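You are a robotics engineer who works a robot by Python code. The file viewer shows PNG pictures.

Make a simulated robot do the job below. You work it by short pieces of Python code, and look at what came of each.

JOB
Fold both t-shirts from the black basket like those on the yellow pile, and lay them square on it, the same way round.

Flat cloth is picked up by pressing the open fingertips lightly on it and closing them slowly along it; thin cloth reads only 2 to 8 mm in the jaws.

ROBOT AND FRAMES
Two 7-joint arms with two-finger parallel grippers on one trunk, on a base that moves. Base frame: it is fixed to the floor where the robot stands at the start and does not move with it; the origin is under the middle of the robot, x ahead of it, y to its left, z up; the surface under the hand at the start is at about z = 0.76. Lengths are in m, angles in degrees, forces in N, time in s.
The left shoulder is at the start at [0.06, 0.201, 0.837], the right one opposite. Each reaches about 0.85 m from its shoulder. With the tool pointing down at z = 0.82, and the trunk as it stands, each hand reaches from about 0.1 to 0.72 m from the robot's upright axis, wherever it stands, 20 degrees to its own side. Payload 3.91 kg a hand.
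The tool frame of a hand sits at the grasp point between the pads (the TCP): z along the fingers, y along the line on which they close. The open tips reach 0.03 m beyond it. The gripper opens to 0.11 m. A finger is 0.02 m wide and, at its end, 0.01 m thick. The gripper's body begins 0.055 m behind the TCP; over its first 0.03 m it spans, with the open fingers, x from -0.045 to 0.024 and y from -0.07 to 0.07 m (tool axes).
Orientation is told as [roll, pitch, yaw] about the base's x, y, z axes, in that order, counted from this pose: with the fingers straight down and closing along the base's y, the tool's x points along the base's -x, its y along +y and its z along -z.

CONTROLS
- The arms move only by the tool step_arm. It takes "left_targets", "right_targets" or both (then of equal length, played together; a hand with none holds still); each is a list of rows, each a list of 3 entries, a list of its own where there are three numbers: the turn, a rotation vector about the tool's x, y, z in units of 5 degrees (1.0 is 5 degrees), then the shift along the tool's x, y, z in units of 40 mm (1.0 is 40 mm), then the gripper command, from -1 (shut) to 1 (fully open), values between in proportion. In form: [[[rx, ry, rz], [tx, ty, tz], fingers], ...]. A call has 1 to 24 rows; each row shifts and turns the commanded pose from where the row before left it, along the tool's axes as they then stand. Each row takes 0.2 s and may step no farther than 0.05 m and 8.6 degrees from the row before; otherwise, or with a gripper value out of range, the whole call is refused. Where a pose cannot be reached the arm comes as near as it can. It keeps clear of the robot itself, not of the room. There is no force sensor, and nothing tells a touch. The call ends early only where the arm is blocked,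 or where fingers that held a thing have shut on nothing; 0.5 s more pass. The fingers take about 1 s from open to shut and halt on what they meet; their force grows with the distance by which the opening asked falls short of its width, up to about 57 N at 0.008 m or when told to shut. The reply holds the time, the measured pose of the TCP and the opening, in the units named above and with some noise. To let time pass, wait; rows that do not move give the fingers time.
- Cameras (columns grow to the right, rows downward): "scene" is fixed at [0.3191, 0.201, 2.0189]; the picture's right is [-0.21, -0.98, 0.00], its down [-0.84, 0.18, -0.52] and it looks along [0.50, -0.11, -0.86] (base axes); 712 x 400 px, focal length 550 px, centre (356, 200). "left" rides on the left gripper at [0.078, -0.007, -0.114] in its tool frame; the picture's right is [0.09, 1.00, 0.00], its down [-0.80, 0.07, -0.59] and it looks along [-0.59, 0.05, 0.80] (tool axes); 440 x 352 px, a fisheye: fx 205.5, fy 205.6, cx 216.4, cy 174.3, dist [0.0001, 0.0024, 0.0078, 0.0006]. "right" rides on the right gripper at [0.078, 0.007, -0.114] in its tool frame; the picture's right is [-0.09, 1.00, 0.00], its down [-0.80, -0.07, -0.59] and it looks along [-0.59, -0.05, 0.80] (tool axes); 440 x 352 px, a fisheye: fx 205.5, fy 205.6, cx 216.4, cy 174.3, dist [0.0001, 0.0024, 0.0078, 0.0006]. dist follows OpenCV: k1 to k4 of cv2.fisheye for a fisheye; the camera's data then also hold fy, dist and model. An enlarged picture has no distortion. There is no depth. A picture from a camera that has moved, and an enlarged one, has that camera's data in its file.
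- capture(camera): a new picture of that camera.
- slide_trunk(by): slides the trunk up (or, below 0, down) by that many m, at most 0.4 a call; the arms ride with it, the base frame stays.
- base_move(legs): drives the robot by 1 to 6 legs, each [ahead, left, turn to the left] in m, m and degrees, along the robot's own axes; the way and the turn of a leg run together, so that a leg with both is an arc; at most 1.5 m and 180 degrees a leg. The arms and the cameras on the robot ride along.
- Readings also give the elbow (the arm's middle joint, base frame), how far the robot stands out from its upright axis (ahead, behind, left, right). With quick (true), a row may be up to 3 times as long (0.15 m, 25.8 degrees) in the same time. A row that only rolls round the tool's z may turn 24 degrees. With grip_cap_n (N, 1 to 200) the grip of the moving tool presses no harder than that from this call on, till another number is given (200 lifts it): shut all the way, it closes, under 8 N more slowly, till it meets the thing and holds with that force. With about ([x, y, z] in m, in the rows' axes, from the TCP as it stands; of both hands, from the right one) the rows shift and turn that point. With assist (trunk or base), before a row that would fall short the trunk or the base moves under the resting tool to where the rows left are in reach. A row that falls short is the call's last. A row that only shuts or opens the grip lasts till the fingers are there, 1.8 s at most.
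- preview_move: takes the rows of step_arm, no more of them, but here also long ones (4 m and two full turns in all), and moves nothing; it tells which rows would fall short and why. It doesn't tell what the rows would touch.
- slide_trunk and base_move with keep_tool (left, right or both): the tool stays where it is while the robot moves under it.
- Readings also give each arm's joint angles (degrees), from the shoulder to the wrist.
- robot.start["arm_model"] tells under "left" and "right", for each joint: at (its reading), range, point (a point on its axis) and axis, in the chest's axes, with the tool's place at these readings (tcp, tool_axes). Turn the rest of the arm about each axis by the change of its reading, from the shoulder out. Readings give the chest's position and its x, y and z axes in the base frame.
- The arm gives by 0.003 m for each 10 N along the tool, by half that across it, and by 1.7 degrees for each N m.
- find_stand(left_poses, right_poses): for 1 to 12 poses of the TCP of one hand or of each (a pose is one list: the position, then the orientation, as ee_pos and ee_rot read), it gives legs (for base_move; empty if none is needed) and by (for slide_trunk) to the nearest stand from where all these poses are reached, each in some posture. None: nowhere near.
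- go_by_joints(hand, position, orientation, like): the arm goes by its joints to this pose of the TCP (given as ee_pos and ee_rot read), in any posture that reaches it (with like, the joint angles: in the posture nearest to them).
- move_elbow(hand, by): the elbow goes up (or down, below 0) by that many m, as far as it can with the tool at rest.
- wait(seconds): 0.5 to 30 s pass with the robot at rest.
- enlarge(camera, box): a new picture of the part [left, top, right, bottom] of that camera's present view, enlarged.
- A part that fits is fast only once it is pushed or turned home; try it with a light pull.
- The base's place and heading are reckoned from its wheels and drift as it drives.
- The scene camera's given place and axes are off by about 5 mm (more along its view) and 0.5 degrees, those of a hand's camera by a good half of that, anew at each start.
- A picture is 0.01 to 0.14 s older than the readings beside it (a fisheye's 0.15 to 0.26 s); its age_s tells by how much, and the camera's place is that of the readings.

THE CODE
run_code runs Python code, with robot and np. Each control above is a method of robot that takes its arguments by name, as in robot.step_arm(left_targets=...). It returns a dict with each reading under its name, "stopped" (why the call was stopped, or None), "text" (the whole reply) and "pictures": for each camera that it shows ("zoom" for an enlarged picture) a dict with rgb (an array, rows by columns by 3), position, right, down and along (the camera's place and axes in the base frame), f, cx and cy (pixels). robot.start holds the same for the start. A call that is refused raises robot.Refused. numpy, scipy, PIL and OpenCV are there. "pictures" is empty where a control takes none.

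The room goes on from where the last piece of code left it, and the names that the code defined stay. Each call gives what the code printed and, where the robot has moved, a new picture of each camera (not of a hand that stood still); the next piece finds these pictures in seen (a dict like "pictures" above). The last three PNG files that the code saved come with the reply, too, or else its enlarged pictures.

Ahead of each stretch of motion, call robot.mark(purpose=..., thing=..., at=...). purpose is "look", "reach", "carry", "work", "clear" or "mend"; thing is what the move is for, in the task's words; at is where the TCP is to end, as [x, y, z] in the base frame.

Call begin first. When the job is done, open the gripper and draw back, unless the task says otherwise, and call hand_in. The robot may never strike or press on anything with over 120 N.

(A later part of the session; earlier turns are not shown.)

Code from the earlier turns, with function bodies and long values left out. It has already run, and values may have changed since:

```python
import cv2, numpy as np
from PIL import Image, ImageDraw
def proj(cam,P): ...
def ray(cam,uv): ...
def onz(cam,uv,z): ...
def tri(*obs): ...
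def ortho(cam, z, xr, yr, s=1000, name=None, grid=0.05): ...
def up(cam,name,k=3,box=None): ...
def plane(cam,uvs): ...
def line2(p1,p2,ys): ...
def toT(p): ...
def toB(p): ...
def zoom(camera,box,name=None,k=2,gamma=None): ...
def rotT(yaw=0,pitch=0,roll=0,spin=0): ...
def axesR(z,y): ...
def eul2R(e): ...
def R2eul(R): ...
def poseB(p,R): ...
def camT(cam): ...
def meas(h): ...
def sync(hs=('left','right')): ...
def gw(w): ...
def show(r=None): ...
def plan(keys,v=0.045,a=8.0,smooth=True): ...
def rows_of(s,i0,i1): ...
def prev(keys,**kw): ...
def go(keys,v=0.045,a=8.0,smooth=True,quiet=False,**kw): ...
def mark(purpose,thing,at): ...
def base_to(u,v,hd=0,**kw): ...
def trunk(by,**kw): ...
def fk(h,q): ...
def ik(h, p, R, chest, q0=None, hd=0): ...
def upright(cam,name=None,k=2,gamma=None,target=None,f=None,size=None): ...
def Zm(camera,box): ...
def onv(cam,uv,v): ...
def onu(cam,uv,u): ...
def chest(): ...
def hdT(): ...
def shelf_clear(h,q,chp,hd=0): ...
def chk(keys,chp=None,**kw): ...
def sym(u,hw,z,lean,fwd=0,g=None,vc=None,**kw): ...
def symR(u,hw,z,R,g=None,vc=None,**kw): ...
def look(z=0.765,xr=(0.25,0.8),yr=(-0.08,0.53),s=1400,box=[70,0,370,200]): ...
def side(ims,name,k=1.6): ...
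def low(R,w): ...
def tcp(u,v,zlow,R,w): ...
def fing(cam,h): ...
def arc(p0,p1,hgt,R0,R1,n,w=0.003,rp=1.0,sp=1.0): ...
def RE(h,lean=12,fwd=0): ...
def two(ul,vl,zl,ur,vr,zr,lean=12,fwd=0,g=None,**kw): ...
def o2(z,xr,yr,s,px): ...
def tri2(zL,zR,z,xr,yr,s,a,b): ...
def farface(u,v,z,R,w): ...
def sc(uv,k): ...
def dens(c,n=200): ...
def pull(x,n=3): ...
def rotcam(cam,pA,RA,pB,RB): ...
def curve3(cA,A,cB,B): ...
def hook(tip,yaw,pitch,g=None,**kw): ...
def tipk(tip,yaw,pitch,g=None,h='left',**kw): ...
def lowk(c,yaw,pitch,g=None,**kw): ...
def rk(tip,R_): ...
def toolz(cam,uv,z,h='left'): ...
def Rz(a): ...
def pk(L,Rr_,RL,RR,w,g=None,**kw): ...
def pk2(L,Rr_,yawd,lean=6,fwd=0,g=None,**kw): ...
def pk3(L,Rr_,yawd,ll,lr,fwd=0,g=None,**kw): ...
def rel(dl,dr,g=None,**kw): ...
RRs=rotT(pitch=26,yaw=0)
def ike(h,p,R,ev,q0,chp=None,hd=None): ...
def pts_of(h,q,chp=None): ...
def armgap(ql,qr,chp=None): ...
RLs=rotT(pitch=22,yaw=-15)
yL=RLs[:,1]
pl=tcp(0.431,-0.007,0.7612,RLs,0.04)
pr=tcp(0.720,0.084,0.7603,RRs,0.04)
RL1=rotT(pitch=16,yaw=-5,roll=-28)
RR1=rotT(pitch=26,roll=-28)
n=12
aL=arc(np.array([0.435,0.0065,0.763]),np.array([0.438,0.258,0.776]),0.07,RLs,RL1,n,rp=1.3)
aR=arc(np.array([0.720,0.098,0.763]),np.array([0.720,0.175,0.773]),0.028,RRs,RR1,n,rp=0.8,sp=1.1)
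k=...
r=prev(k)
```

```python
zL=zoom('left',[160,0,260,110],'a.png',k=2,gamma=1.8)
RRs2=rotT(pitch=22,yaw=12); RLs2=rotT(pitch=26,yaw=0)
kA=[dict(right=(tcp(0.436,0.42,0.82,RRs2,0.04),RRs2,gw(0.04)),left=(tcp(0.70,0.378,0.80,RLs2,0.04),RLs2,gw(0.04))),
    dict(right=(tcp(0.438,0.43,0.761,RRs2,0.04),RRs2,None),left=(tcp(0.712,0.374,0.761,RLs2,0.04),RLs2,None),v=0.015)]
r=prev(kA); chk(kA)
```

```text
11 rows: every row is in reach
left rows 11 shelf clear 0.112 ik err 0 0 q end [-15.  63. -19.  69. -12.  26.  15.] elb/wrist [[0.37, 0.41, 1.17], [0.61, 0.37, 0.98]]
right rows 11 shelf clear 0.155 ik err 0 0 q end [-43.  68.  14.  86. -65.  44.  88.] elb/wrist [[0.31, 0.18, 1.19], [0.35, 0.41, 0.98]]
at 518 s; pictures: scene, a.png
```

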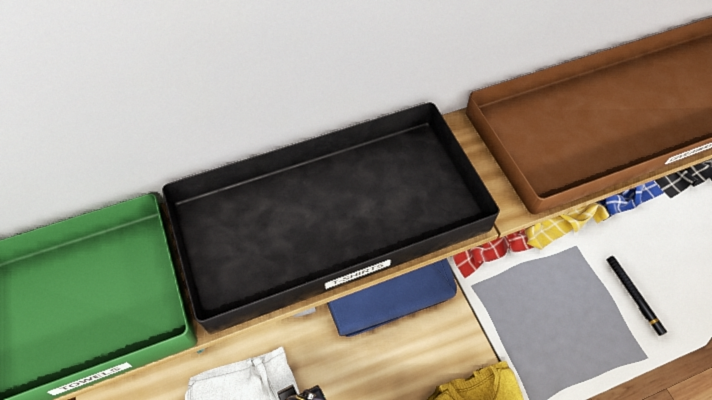

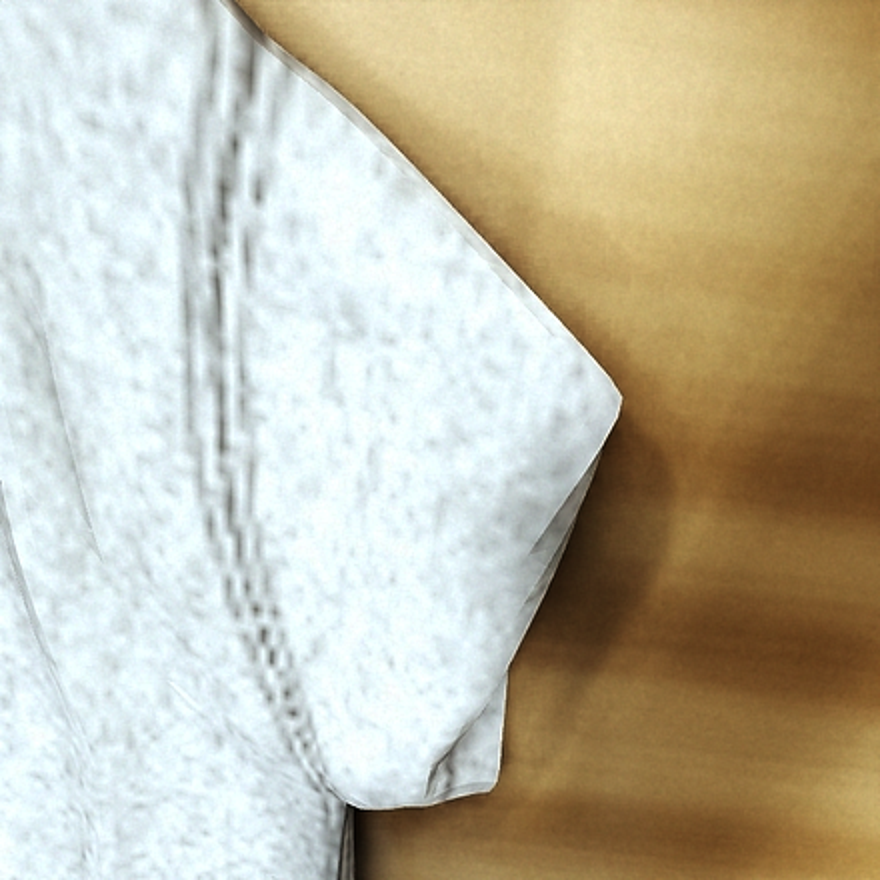

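```python
mark('reach','white t-shirt left sleeve and left hem corner',[0.43,0.43,0.79])
kA=[dict(right=(tcp(0.434,0.415,0.83,RRs2,0.04),RRs2,gw(0.044)),left=(tcp(0.70,0.380,0.81,RLs2,0.04),RLs2,gw(0.04))),
    dict(right=(tcp(0.438,0.432,0.788,RRs2,0.044),RRs2,None),left=(tcp(0.712,0.376,0.78,RLs2,0.04),RLs2,None),v=0.018)]
r=prev(kA)
if 'every row' in r['text']:
    go(kA)
    zL=Zm('left',[100,30,310,195]); im=np.array(ortho(zL,0.765,(0.63,0.79),(0.26,0.44),5000,None,0.02)); Image.fromarray((255*(im/255.)**1.8).astype(np.uint8)).save('a.png')
    zR=Zm('right',[60,30,310,195]); im=np.array(ortho(zR,0.768,(0.35,0.52),(0.28,0.49),4500,None,0.02)); Image.fromarray((255*(im/255.)**2.5).astype(np.uint8)).save('b.png')
```

```text
10 rows: every row is in reach
t 520.1 stopped None base [0.0153 0.2306] 10.1 chest z 0.9977
  left [0.6998 0.3755 0.8087] z [ 0.44 -0.   -0.9 ] y [0. 1. 0.] w 0.0406 err [ 0.     -0.0005 -0.0026] 0.1 elb [0.36 0.41 1.18] q [-16.2, 60.9, -20.3, 69.3, -9.8, 27.9, 12.8]
  right [0.4276 0.4298 0.8192] z [ 0.37  0.08 -0.93] y [-0.21  0.98 -0.  ] w 0.0435 err [-0.0002 -0.     -0.0004] 0.2 elb [0.3  0.17 1.2 ] q [-42.3, 65.3, 16.4, 86.1, -63.7, 46.9, 85.4]
at 520 s; pictures: scene, right, left, a.png, b.png
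```

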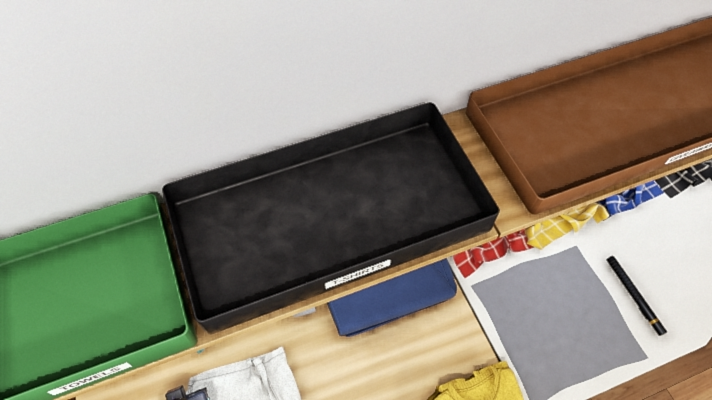

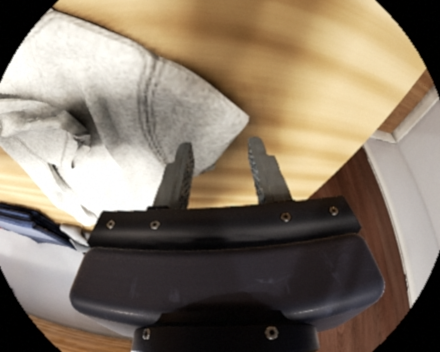

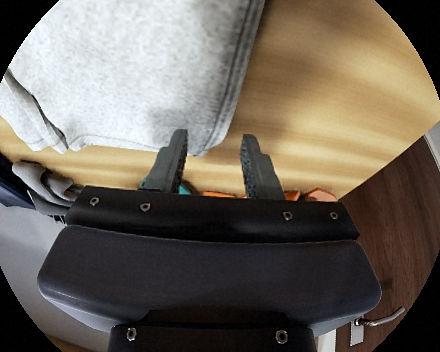

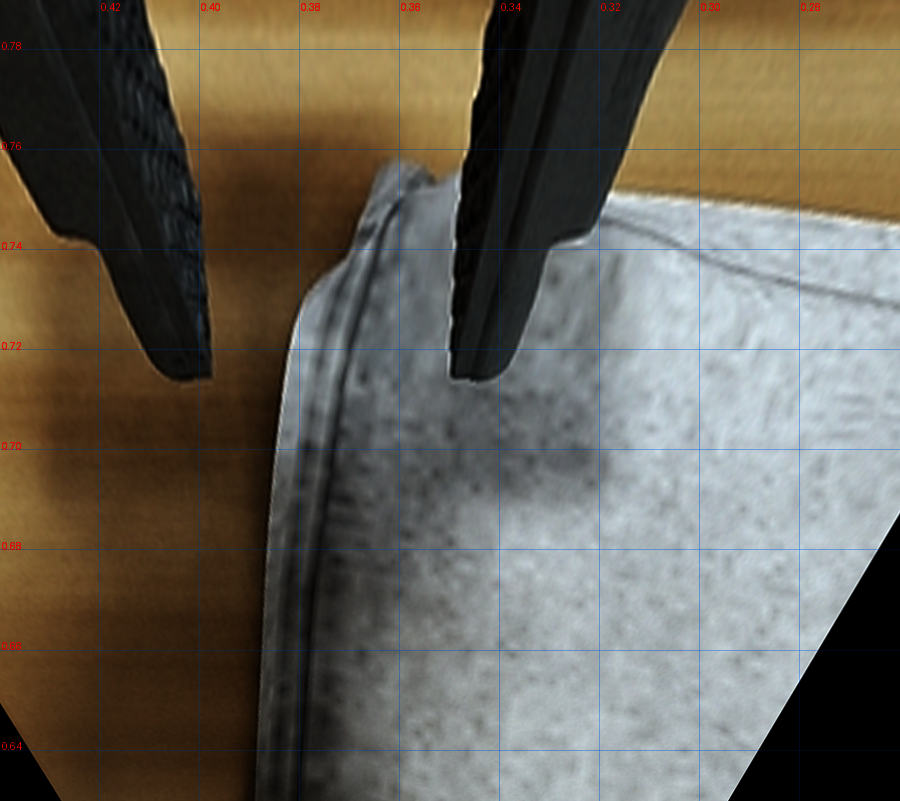

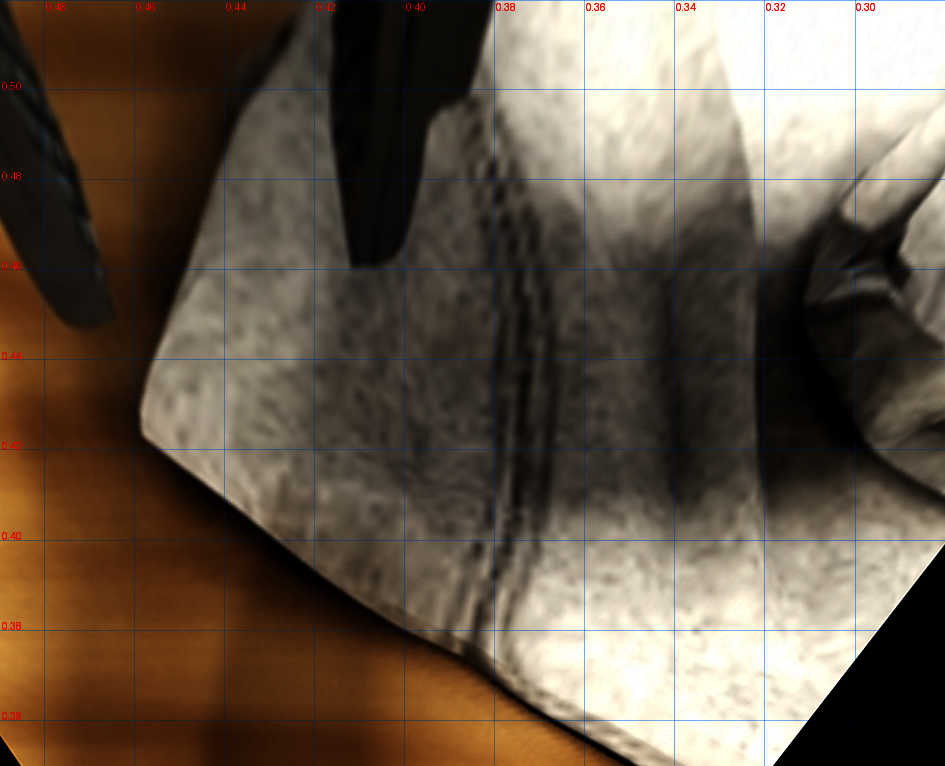

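```python
yR=RRs2[:,1]
pl=tcp(0.714,0.3745,0.7615,RLs2,0.035); pr=tcp(0.437,0.440,0.7618,RRs2,0.044)
k=[dict(left=(pl+[0,0,0.008],RLs2,gw(0.035)),right=(pr+[0,0,0.014],RRs2,None),n=2),
   dict(left=(pl,RLs2,None),right=(pr,RRs2,None),n=2),
   dict(left=(pl+[0,-0.005,0],None,gw(0.018)),right=(pr-yR*0.006,None,gw(0.022)),n=4),
   dict(left=(pl+[0,-0.010,0],None,-1),right=(pr-yR*0.012,None,-1),n=4),dict(left=(None,None,-1),right=(None,None,-1),n=1)]
go(k,smooth=False)
zoom('left',[140,60,320,200],'a.png',k=2,gamma=1.8); zoom('right',[100,50,300,200],'b.png',k=2,gamma=2.2);
```

```text
t 522.8 stopped None base [0.0153 0.2306] 10.1 chest z 0.9976
  left [0.7024 0.3651 0.7933] z [ 0.44 -0.   -0.9 ] y [ 0.  1. -0.] w 0.0021 err [0.0006 0.0006 0.0005] 0.3 elb [0.37 0.4  1.17] q [-16.5, 63.4, -20.5, 68.2, -9.6, 26.4, 13.9]
  right [0.4291 0.4275 0.7951] z [ 0.37  0.08 -0.93] y [-0.21  0.98  0.  ] w 0.0034 err [-0.0002  0.0014  0.0017] 0.4 elb [0.31 0.18 1.19] q [-41.9, 67.8, 15.3, 86.6, -67.0, 44.4, 88.7]
at 523 s; pictures: scene, right, left, a.png, b.png
```

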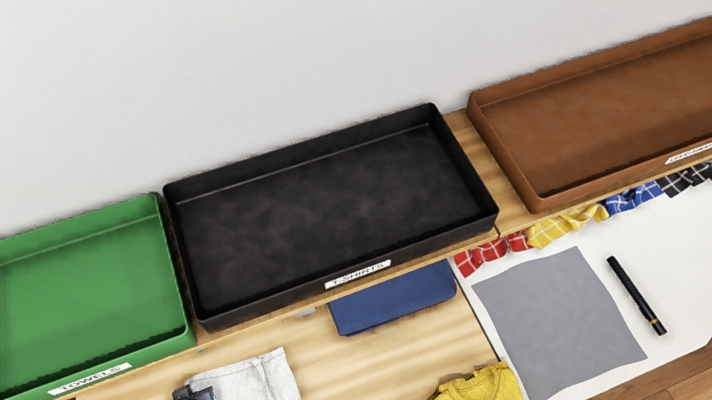

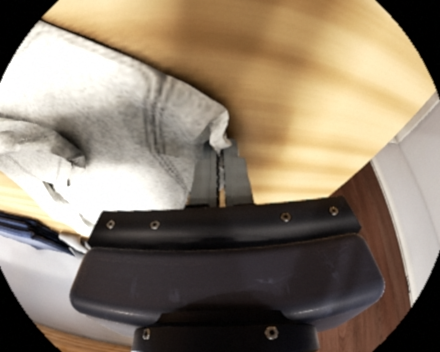

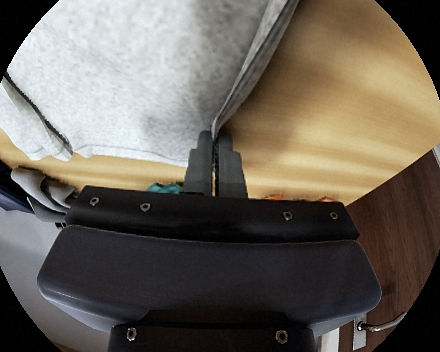

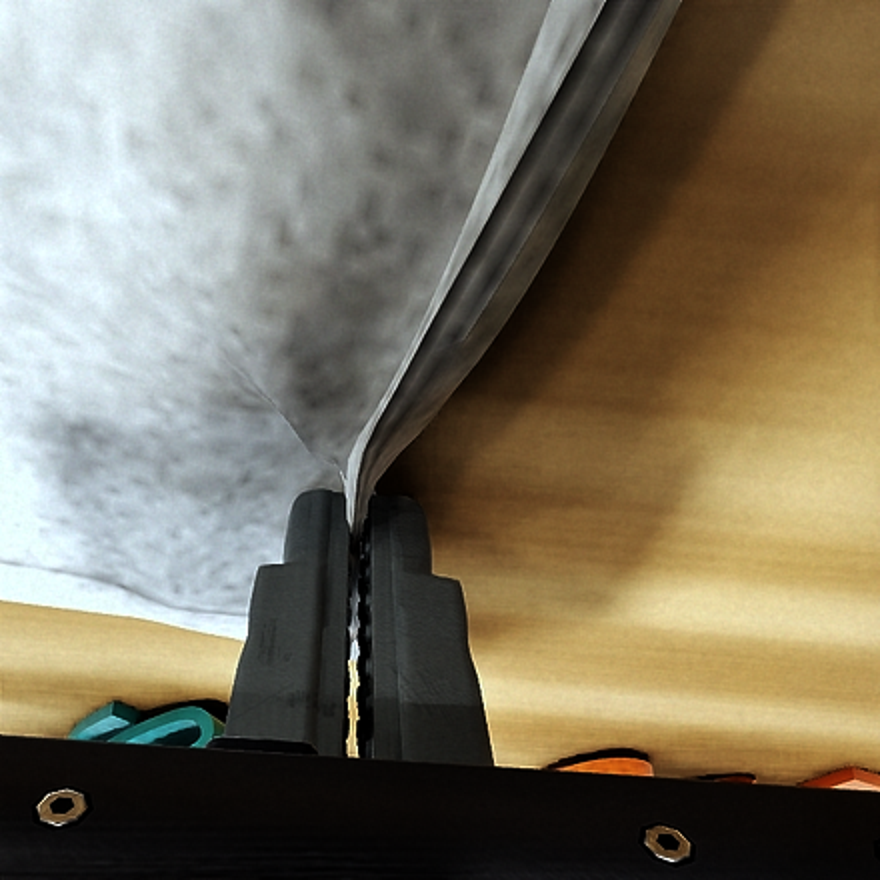

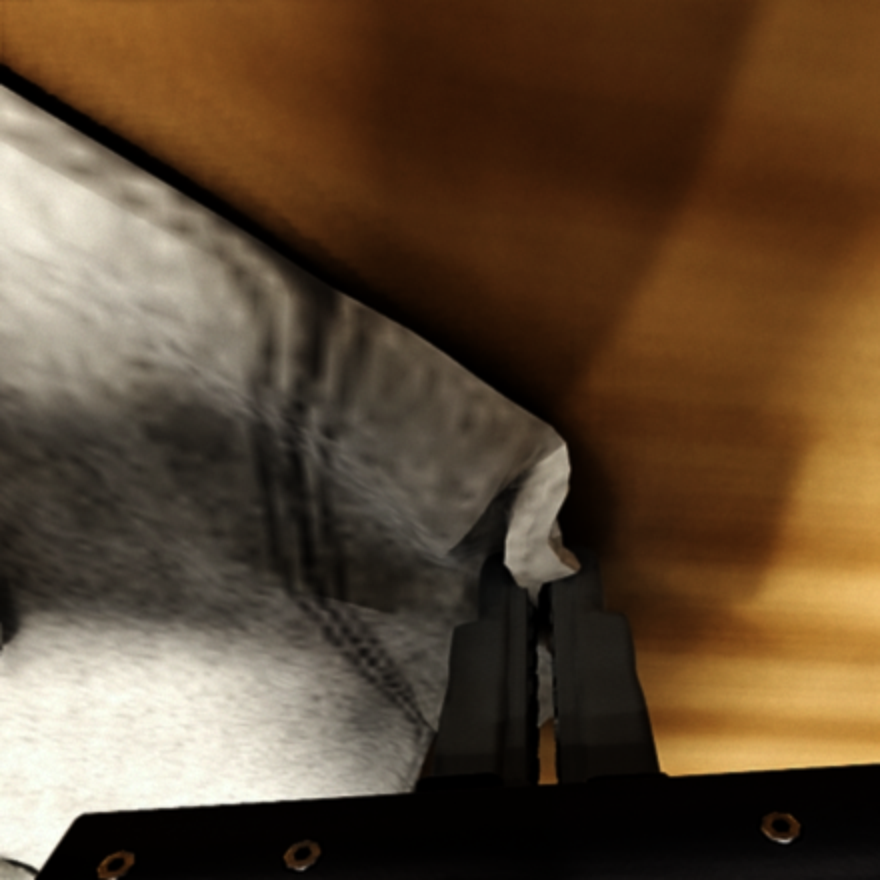

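```python
RR2=rotT(pitch=16,yaw=5,roll=28); RL2=rotT(pitch=26,roll=28)
n=11
aR=arc(np.array([0.4395,0.4285,0.764]),np.array([0.436,0.245,0.786]),0.055,RRs2,RR2,n,rp=1.3)
aL=arc(np.array([0.714,0.365,0.763]),np.array([0.714,0.292,0.774]),0.028,RLs2,RL2,n,rp=0.8,sp=1.1)
k=[dict(left=a,right=b) for a,b in zip(aL,aR)]
mark('work','white t-shirt, fold the left side over',aR[-1][0])
r=prev(k); chk(k)
if 'every row' in r['text']:
    go(k)
    zR=Zm('right',[120,10,420,210]); im=np.array(ortho(zR,0.775,(0.30,0.60),(0.10,0.45),2600)); Image.fromarray((255*(im/255.)**2.2).astype(np.uint8)).save('a.png')
    zL=Zm('left',[60,0,380,200]); im=np.array(ortho(zL,0.772,(0.50,0.80),(0.10,0.45),2600)); Image.fromarray((255*(im/255.)**1.8).astype(np.uint8)).save('b.png')
```

```text
11 rows: every row is in reach
left rows 11 shelf clear 0.099 ik err 0 0 q end [-36.  85. -41.  45. -16.  56.  42.] elb/wrist [[0.35, 0.25, 1.1], [0.62, 0.18, 0.97]]
right rows 11 shelf clear 0.305 ik err 0 0 q end [  3.  45.  25. 119. -64.  12.  64.] elb/wrist [[0.31, -0.07, 1.22], [0.39, 0.13, 0.99]]
t 526.2 stopped None base [0.0153 0.2306] 10.1 chest z 0.9981
  left [0.7033 0.2787 0.8038] z [ 0.39  0.47 -0.79] y [-0.2   0.88  0.42] w 0.002 err [ 0.0001 -0.0002 -0.0024] 0.1 elb [0.35 0.25 1.1 ] q [-36.4, 84.5, -41.5, 45.4, -15.7, 55.5, 41.9]
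  right [0.4309 0.2308 0.8181] z [ 0.2   0.48 -0.85] y [-0.21  0.87  0.45] w 0.0033 err [ 0.0005 -0.0005 -0.0004] 0.3 elb [ 0.31 -0.06  1.22] q [2.0, 44.2, 23.7, 119.3, -63.9, 11.0, 64.4]
at 526 s; pictures: scene, right, left, a.png, b.png
```

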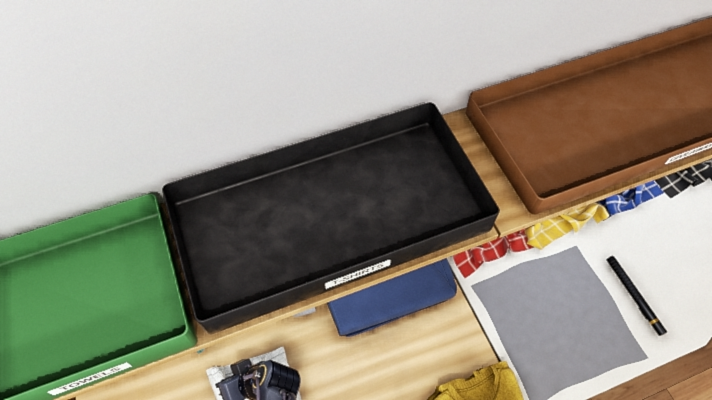

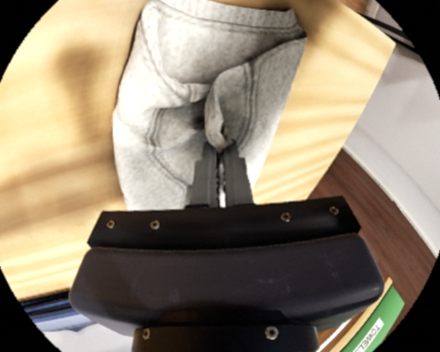

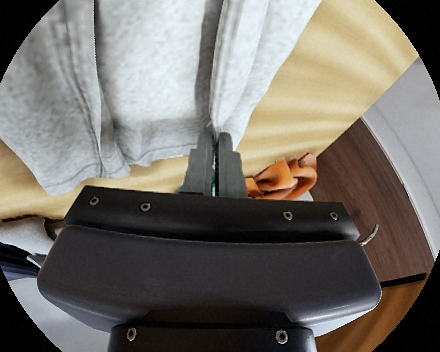

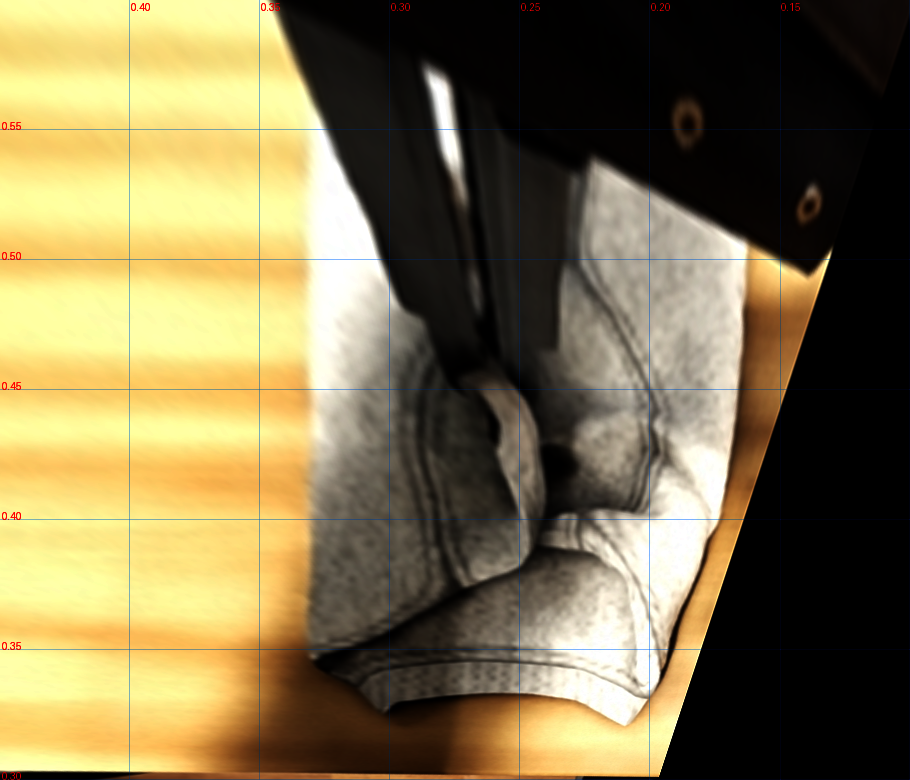

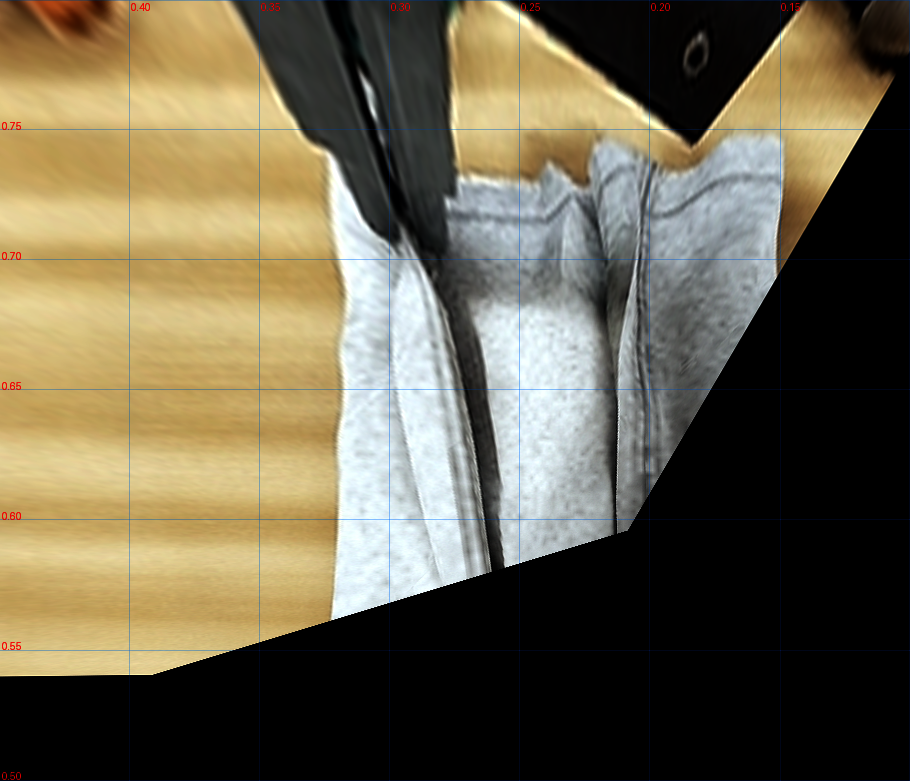

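```python
mark('clear','white t-shirt left flap',[0.45,0.25,1.0])
k=[pk((0.714,0.292,0.771),(0.436,0.246,0.784),RL2,RR2,0.003,n=1),
   pk((0.714,0.287,0.769),(0.436,0.242,0.781),RL2,RR2,0.02,gw(0.02),n=3),
   pk((0.714,0.262,0.770),(0.436,0.215,0.783),rotT(pitch=26,roll=20),rotT(pitch=16,yaw=5,roll=20),0.024,gw(0.024),n=3),
   pk((0.706,0.258,0.815),(0.436,0.195,0.83),rotT(pitch=26,roll=12),rotT(pitch=14,yaw=5,roll=12),0.03,gw(0.03)),
   dict(left=([0.58,0.35,0.93],rotT(pitch=16,yaw=-8),gw(0.05)),right=([0.45,0.11,0.94],rotT(pitch=10,yaw=8),gw(0.05))),
   dict(left=([0.46,0.38,1.0],rotT(pitch=8,yaw=-12),gw(0.06)),right=([0.46,0.11,1.0],rotT(pitch=8,yaw=12),gw(0.06)))]
r=prev(k); chk(k)
if 'every row' in r['text']:
    go(k)
    zL=Zm('left',[60,0,340,200]); im=np.array(ortho(zL,0.772,(0.28,0.8),(0.10,0.40),1900)); Image.fromarray((255*(im/255.)**2).astype(np.uint8)).save('a.png')
    zR=Zm('right',[100,0,380,200]); im=np.array(ortho(zR,0.772,(0.28,0.8),(0.10,0.40),1900)); Image.fromarray((255*(im/255.)**2.3).astype(np.uint8)).save('b.png')
```

```text
17 rows: every row is in reach
left rows 17 shelf clear 0.102 ik err 0 0 q end [-37.  18. -24. 101. -14.  60.   8.] elb/wrist [[0.16, 0.48, 1.32], [0.43, 0.39, 1.2]]
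right rows 17 shelf clear 0.239 ik err 0 0 q end [  6.  23.  36. 100. -36.  68.  31.] elb/wrist [[0.21, -0.09, 1.29], [0.43, 0.1, 1.2]]
t 530.1 stopped None base [0.0153 0.2306] 10.1 chest z 0.9971
  left [0.4602 0.3808 0.9985] z [ 0.13 -0.03 -0.99] y [0.21 0.98 0.  ] w 0.06 err [ 0.0002  0.0008 -0.0015] 0.1 elb [0.16 0.48 1.32] q [-36.2, 17.6, -23.4, 101.4, -14.8, 59.8, 7.9]
  right [0.46   0.1106 1.    ] z [ 0.14  0.03 -0.99] y [-0.21  0.98  0.01] w 0.0604 err [-0.      0.0006  0.    ] 0.4 elb [ 0.2  -0.09  1.29] q [6.1, 22.5, 36.1, 100.1, -35.7, 67.4, 30.5]
at 530 s; pictures: scene, right, left, a.png, b.png
```

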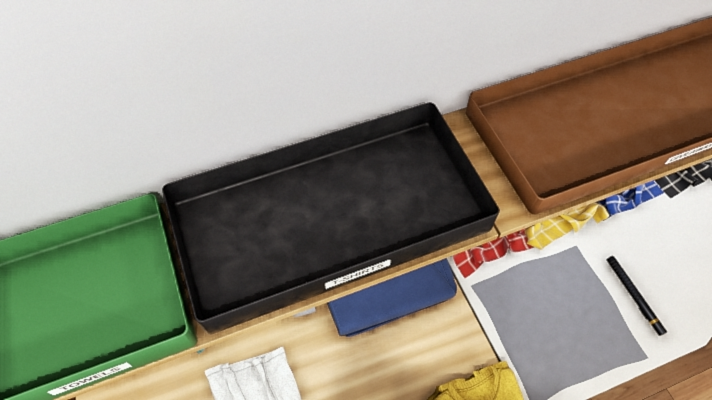

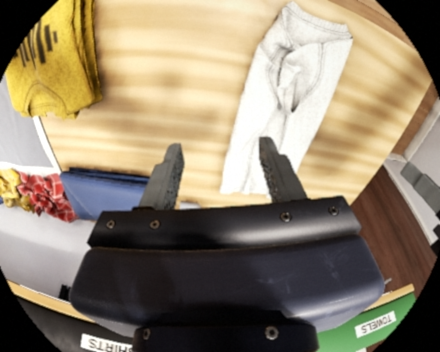

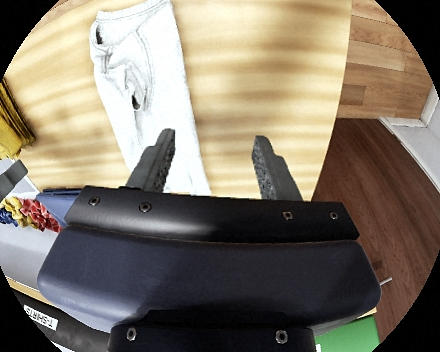

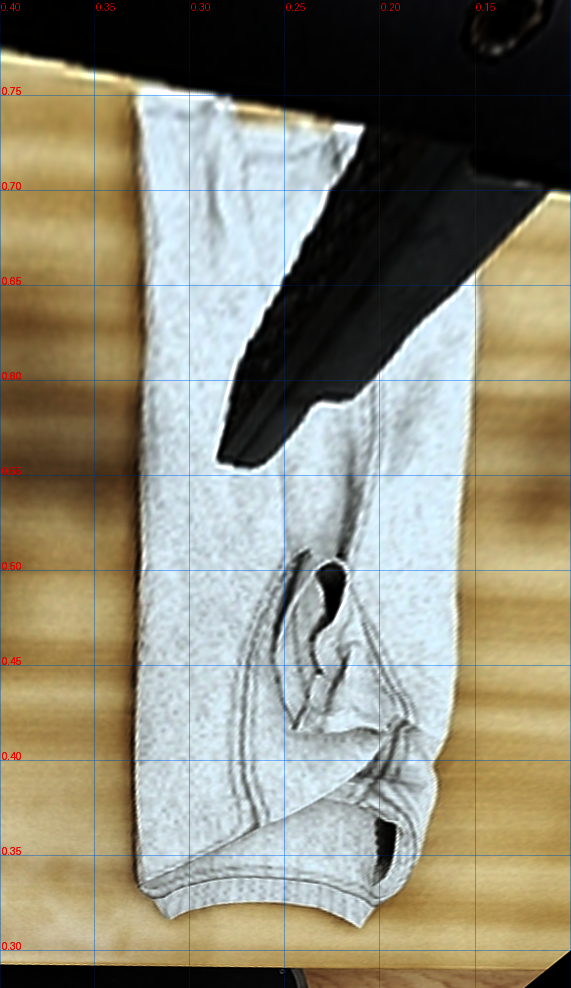

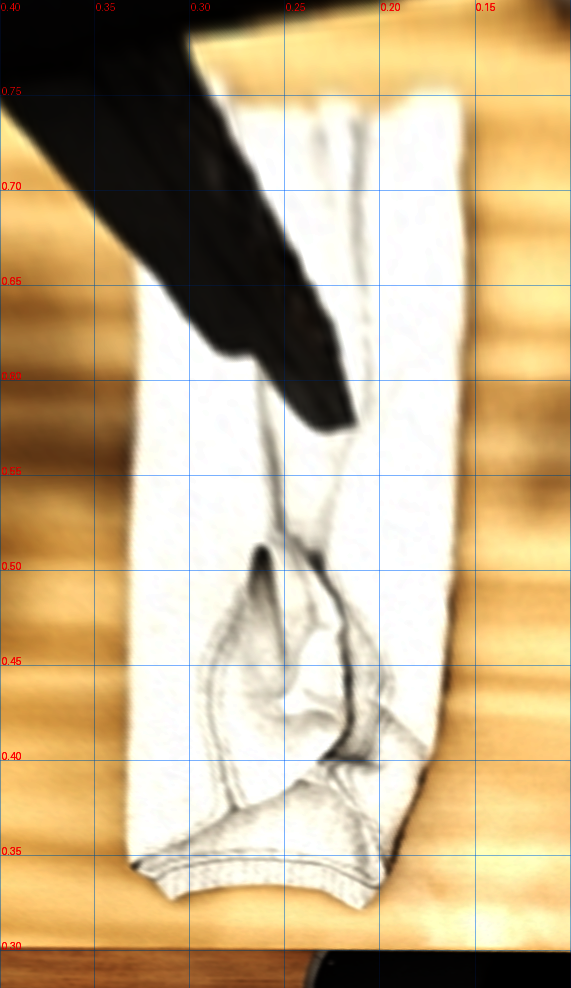

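```python
zL=Zm('left',[80,0,190,125]); zR=Zm('right',[245,0,360,125])
Image.fromarray((255*(zL['rgb']/255.)**2.2).astype(np.uint8)).resize((880,880),Image.BICUBIC).save('a.png')
Image.fromarray((255*(zR['rgb']/255.)**3.2).astype(np.uint8)).resize((880,880),Image.BICUBIC).save('b.png')
print(zL['rgb'].shape,zR['rgb'].shape)
```

```text
(440, 440, 3) (440, 440, 3)
at 530 s; pictures: a.png, b.png
```

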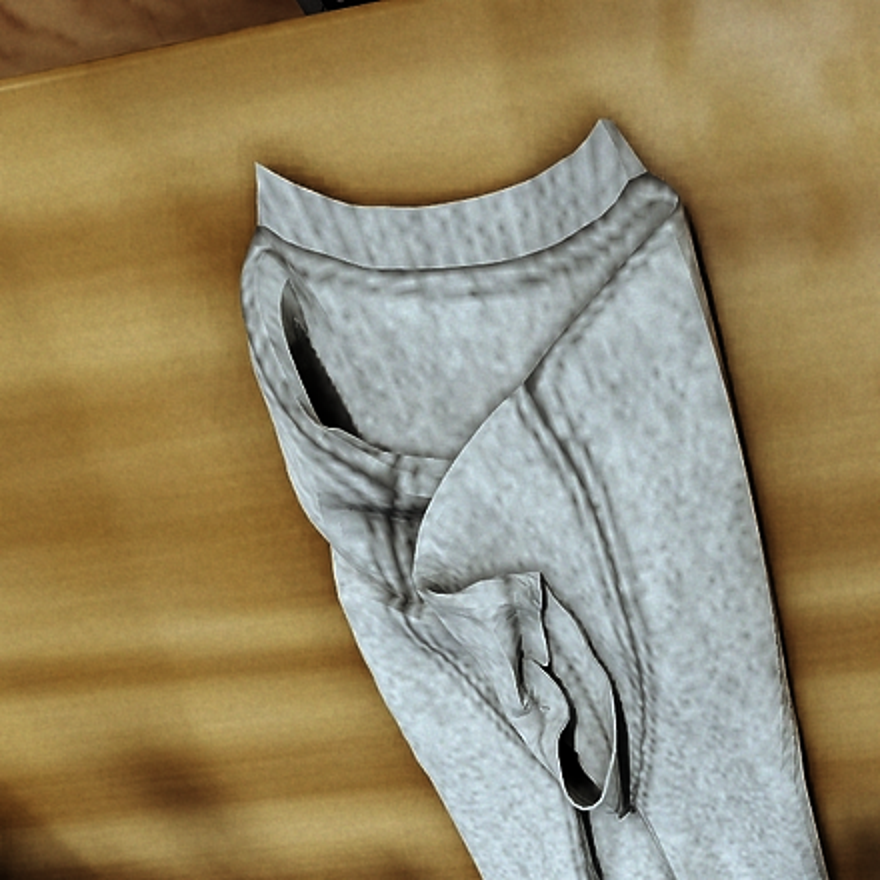

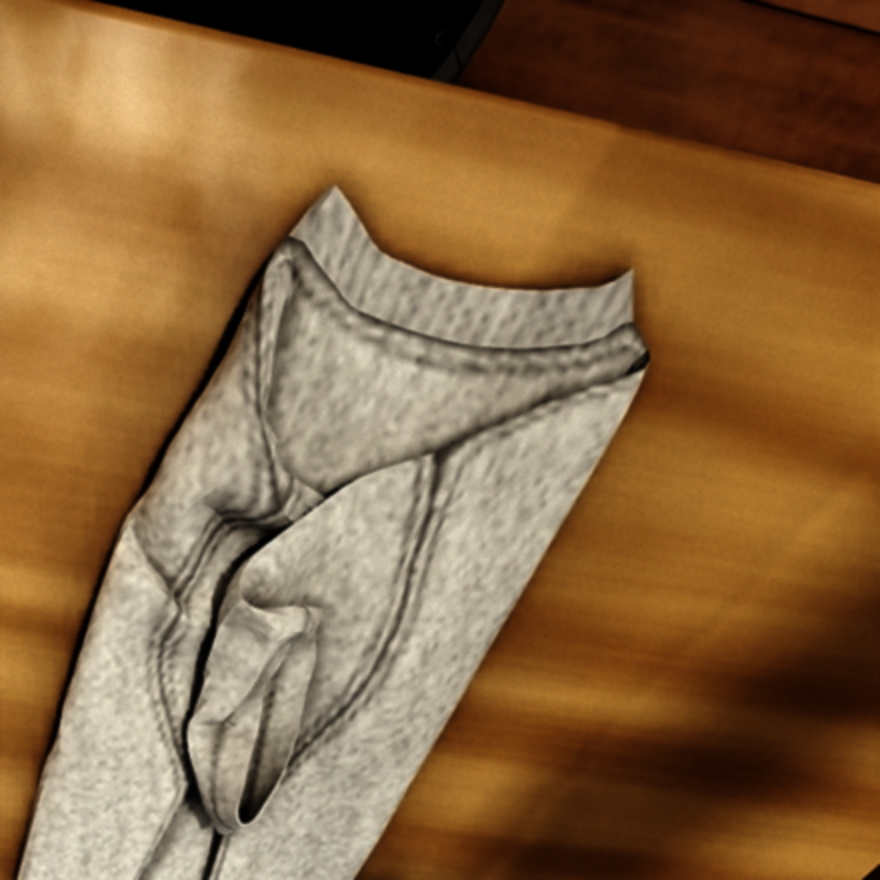

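```python
P={'neckR':((257,162),(335,185)),'neckL':((603,118),(633,268)),'cornerL':((680,200),(648,360)),'collarR base':((260,226),(288,238)),'seamL top':((527,381),(436,453)),'cuff corner':((541,573),(316,607)),'cuff armpit':((590,808),(245,823)),'sleeve fold':((420,590),(243,598)),'R kink':((332,545),(132,513)),'R seam':((415,603),(180,600))}
for n,(a,b) in P.items():
    p,e=tri((zL,np.array(a)/2),(zR,np.array(b)/2)); print(n,np.round(p,4),np.round(e,4))
zs=Zm('scene',[180,325,320,400]); im=np.array(ortho(zs,0.768,(0.66,0.79),(0.12,0.37),3500,None,0.02)); Image.fromarray((255*(im/255.)**2.2).astype(np.uint8)).save('a.png')
```

```text
neckR [0.3167 0.2115 0.7718] [0.0048 0.0048]
neckL [0.3212 0.3114 0.7718] [0.0047 0.0047]
cornerL [0.3392 0.3284 0.7772] [0.0052 0.0052]
collarR base [0.3278 0.2027 0.7705] [0.0049 0.0049]
seamL top [0.3695 0.2697 0.7833] [0.0047 0.0047]
cuff corner [0.4181 0.2502 0.7831] [0.0039 0.0039]
cuff armpit [0.4935 0.2443 0.8099] [0.0033 0.0033]
sleeve fold [0.4152 0.2143 0.8011] [0.004 0.004]
R kink [0.4006 0.1744 0.7736] [0.0026 0.0026]
R seam [0.4219 0.1984 0.7815] [0.0041 0.0041]
at 530 s; pictures: a.png
```

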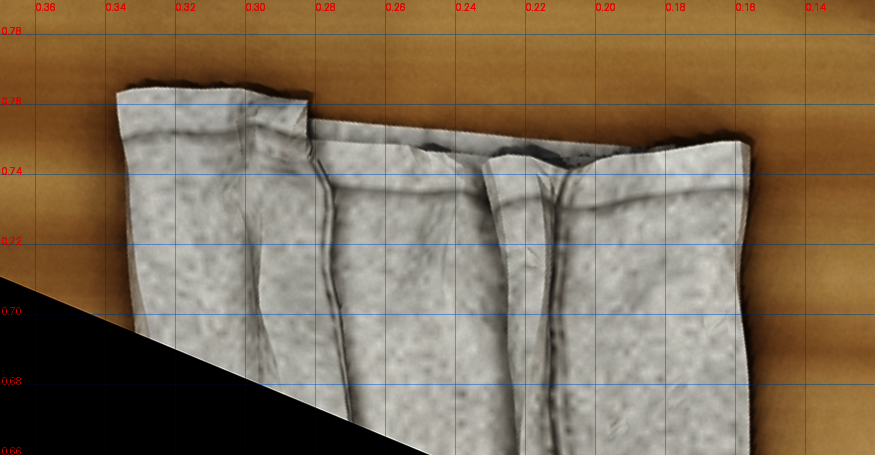

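```python
Rw=RE('right',16,2); Lw=RE('left',8,3)
mark('work','white t-shirt, wipe the left sleeve flat',[0.465,0.17,0.82])
k=[dict(right=(tcp(0.465,0.23,0.88,Rz(-35)@Rw,0.025),Rz(-35)@Rw,gw(0.03)),left=([0.41,0.42,0.96],Rz(35)@Lw,gw(0.062))),
   dict(right=(tcp(0.465,0.288,0.815,Rw,0.025),Rw,gw(0.025)),left=([0.37,0.45,0.92],Lw,None)),
   dict(right=(tcp(0.465,0.286,0.783,Rw,0.025),Rw,None),v=0.02),
   dict(right=(tcp(0.463,0.25,0.783,Rw,0.025),Rw,None),v=0.02),
   dict(right=(tcp(0.460,0.21,0.786,Rw,0.025),Rw,None),v=0.02),
   dict(right=(tcp(0.458,0.172,0.790,Rw,0.025),Rw,None),v=0.02),
   dict(right=(tcp(0.44,0.15,0.83,RE('right',10,3),0.025),RE('right',10,3),gw(0.04)),left=([0.37,0.41,0.91],Lw,None)),
   dict(right=(tcp(0.39,0.15,0.87,RE('right',6,3),0.06),RE('right',6,3),gw(0.062)),left=([0.37,0.36,0.90],Lw,None))]
r=prev(k); chk(k)
if 'every row' in r['text']:
    go(k)
    zL=Zm('left',[60,10,380,210]); im=np.array(ortho(zL,0.775,(0.28,0.58),(0.12,0.38),3200,None,0.02)); Image.fromarray((255*(im/255.)**2).astype(np.uint8)).save('a.png')
    zR=Zm('right',[60,10,380,210]); im=np.array(ortho(zR,0.775,(0.28,0.58),(0.12,0.38),3200,None,0.02)); Image.fromarray((255*(im/255.)**2.8).astype(np.uint8)).save('b.png')
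```

```text
24 rows: every row is in reach
left rows 24 shelf clear 0.238 ik err 0 0 q end [-27.  17. -14. 124. -13.  40. -67.] elb/wrist [[0.16, 0.5, 1.32], [0.36, 0.39, 1.1]]
right rows 24 shelf clear 0.236 ik err 0 0 q end [ 18.  33.  52. 118. -49.  57. -27.] elb/wrist [[0.25, -0.12, 1.24], [0.38, 0.13, 1.11]]
t 535.4 stopped None base [0.0153 0.2306] 10.1 chest z 0.9973
  left [0.3699 0.3611 0.898 ] z [ 0.05 -0.14 -0.99] y [ 1.   -0.    0.05] w 0.063 err [-0.0001  0.0011 -0.002 ] 0.3 elb [0.16 0.5  1.32] q [-28.0, 16.6, -15.6, 124.4, -12.4, 40.2, -68.1]
  right [0.3882 0.1479 0.9022] z [ 0.05  0.1  -0.99] y [-1.    0.   -0.05] w 0.0624 err [-0.0003  0.0008 -0.0006] 0.1 elb [ 0.25 -0.12  1.25] q [17.4, 32.9, 51.6, 118.0, -48.6, 56.8, -26.9]
at 535 s; pictures: scene, right, left, a.png, b.png
```

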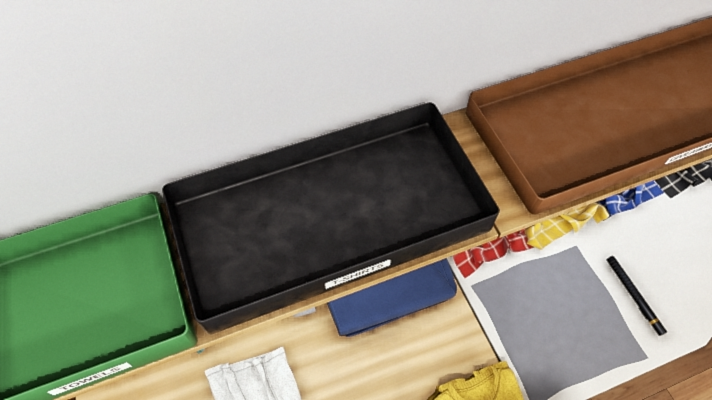

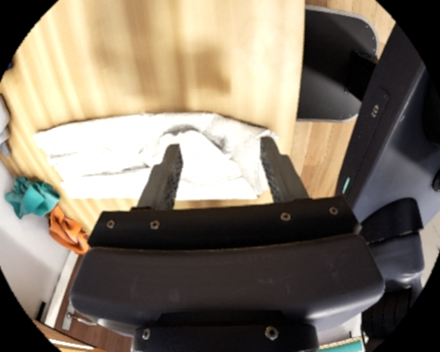

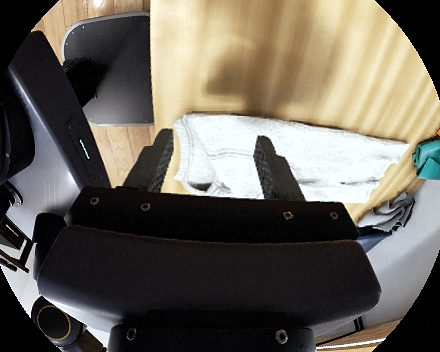

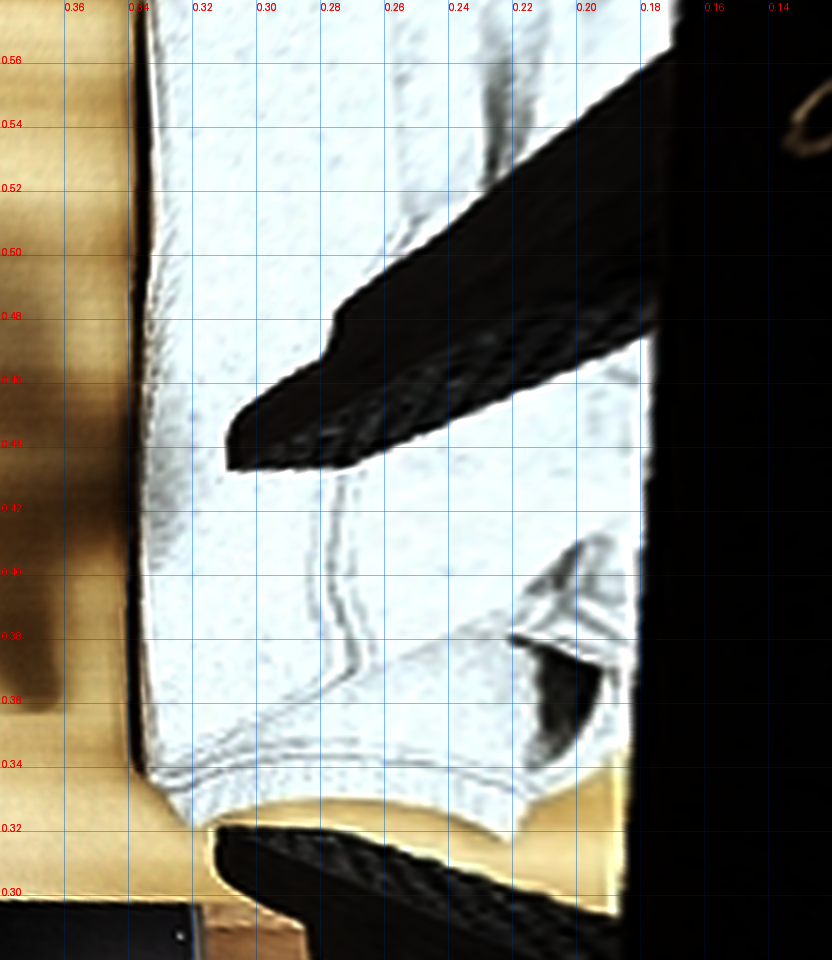

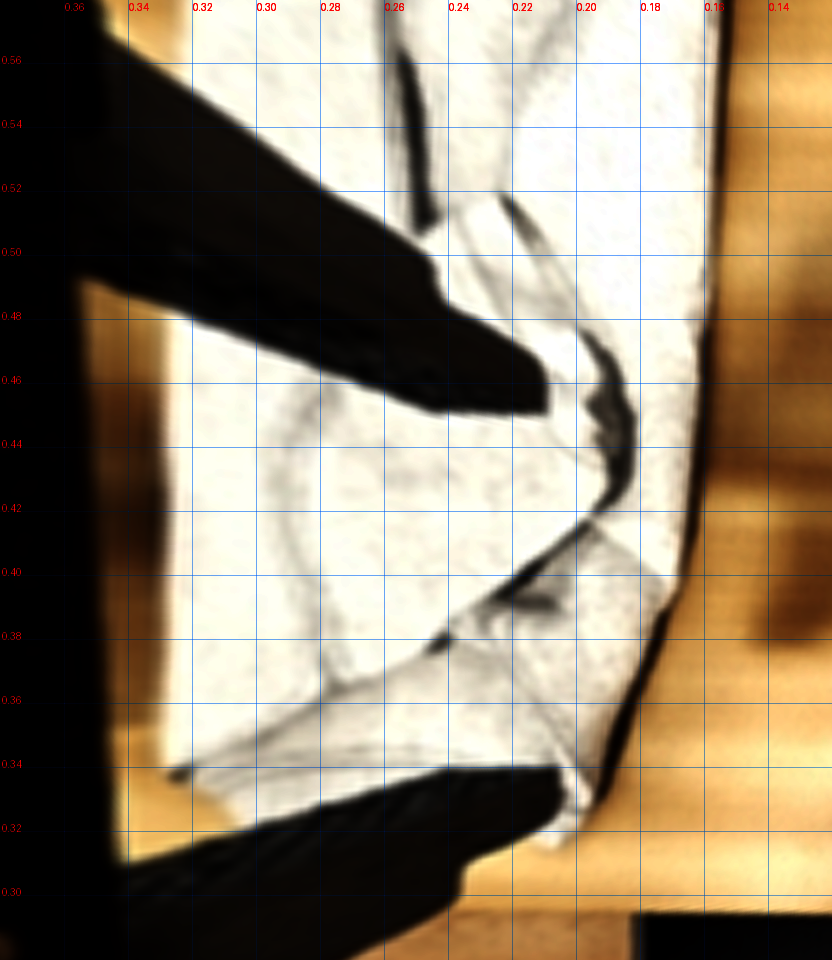

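```python
RLq=RE('left',6,4); RRq=RE('right',8,4)
mark('reach','white t-shirt shoulders',[0.345,0.26,0.79])
k=[pk((0.346,0.322,0.80),(0.345,0.194,0.805),RLq,RRq,0.062),pk((0.345,0.318,0.7603),(0.345,0.197,0.7595),RLq,RRq,0.062,v=0.015)]
r=prev(k)
if 'every row' in r['text']:
    go(k)
    zoom('left',[125,60,305,200],'a.png',k=2,gamma=2); zoom('right',[130,60,310,200],'b.png',k=2,gamma=2.6);
```

```text
6 rows: every row is in reach
t 536.9 stopped None base [0.0153 0.2306] 10.1 chest z 0.9979
  left [0.3424 0.322  0.7936] z [ 0.07 -0.11 -0.99] y [ 1.   -0.    0.07] w 0.063 err [-0.0006  0.0011 -0.0002] 0.3 elb [0.25 0.42 1.29] q [-32.7, 36.9, -17.5, 131.9, -16.8, 13.8, -56.0]
  right [0.3425 0.1941 0.7936] z [ 0.07  0.14 -0.99] y [-1.    0.   -0.07] w 0.0624 err [-0.0006  0.001   0.0004] 0.3 elb [ 0.32 -0.06  1.21] q [3.0, 47.6, 35.5, 127.5, -75.0, 39.5, 3.3]
at 537 s; pictures: scene, right, left, a.png, b.png
```

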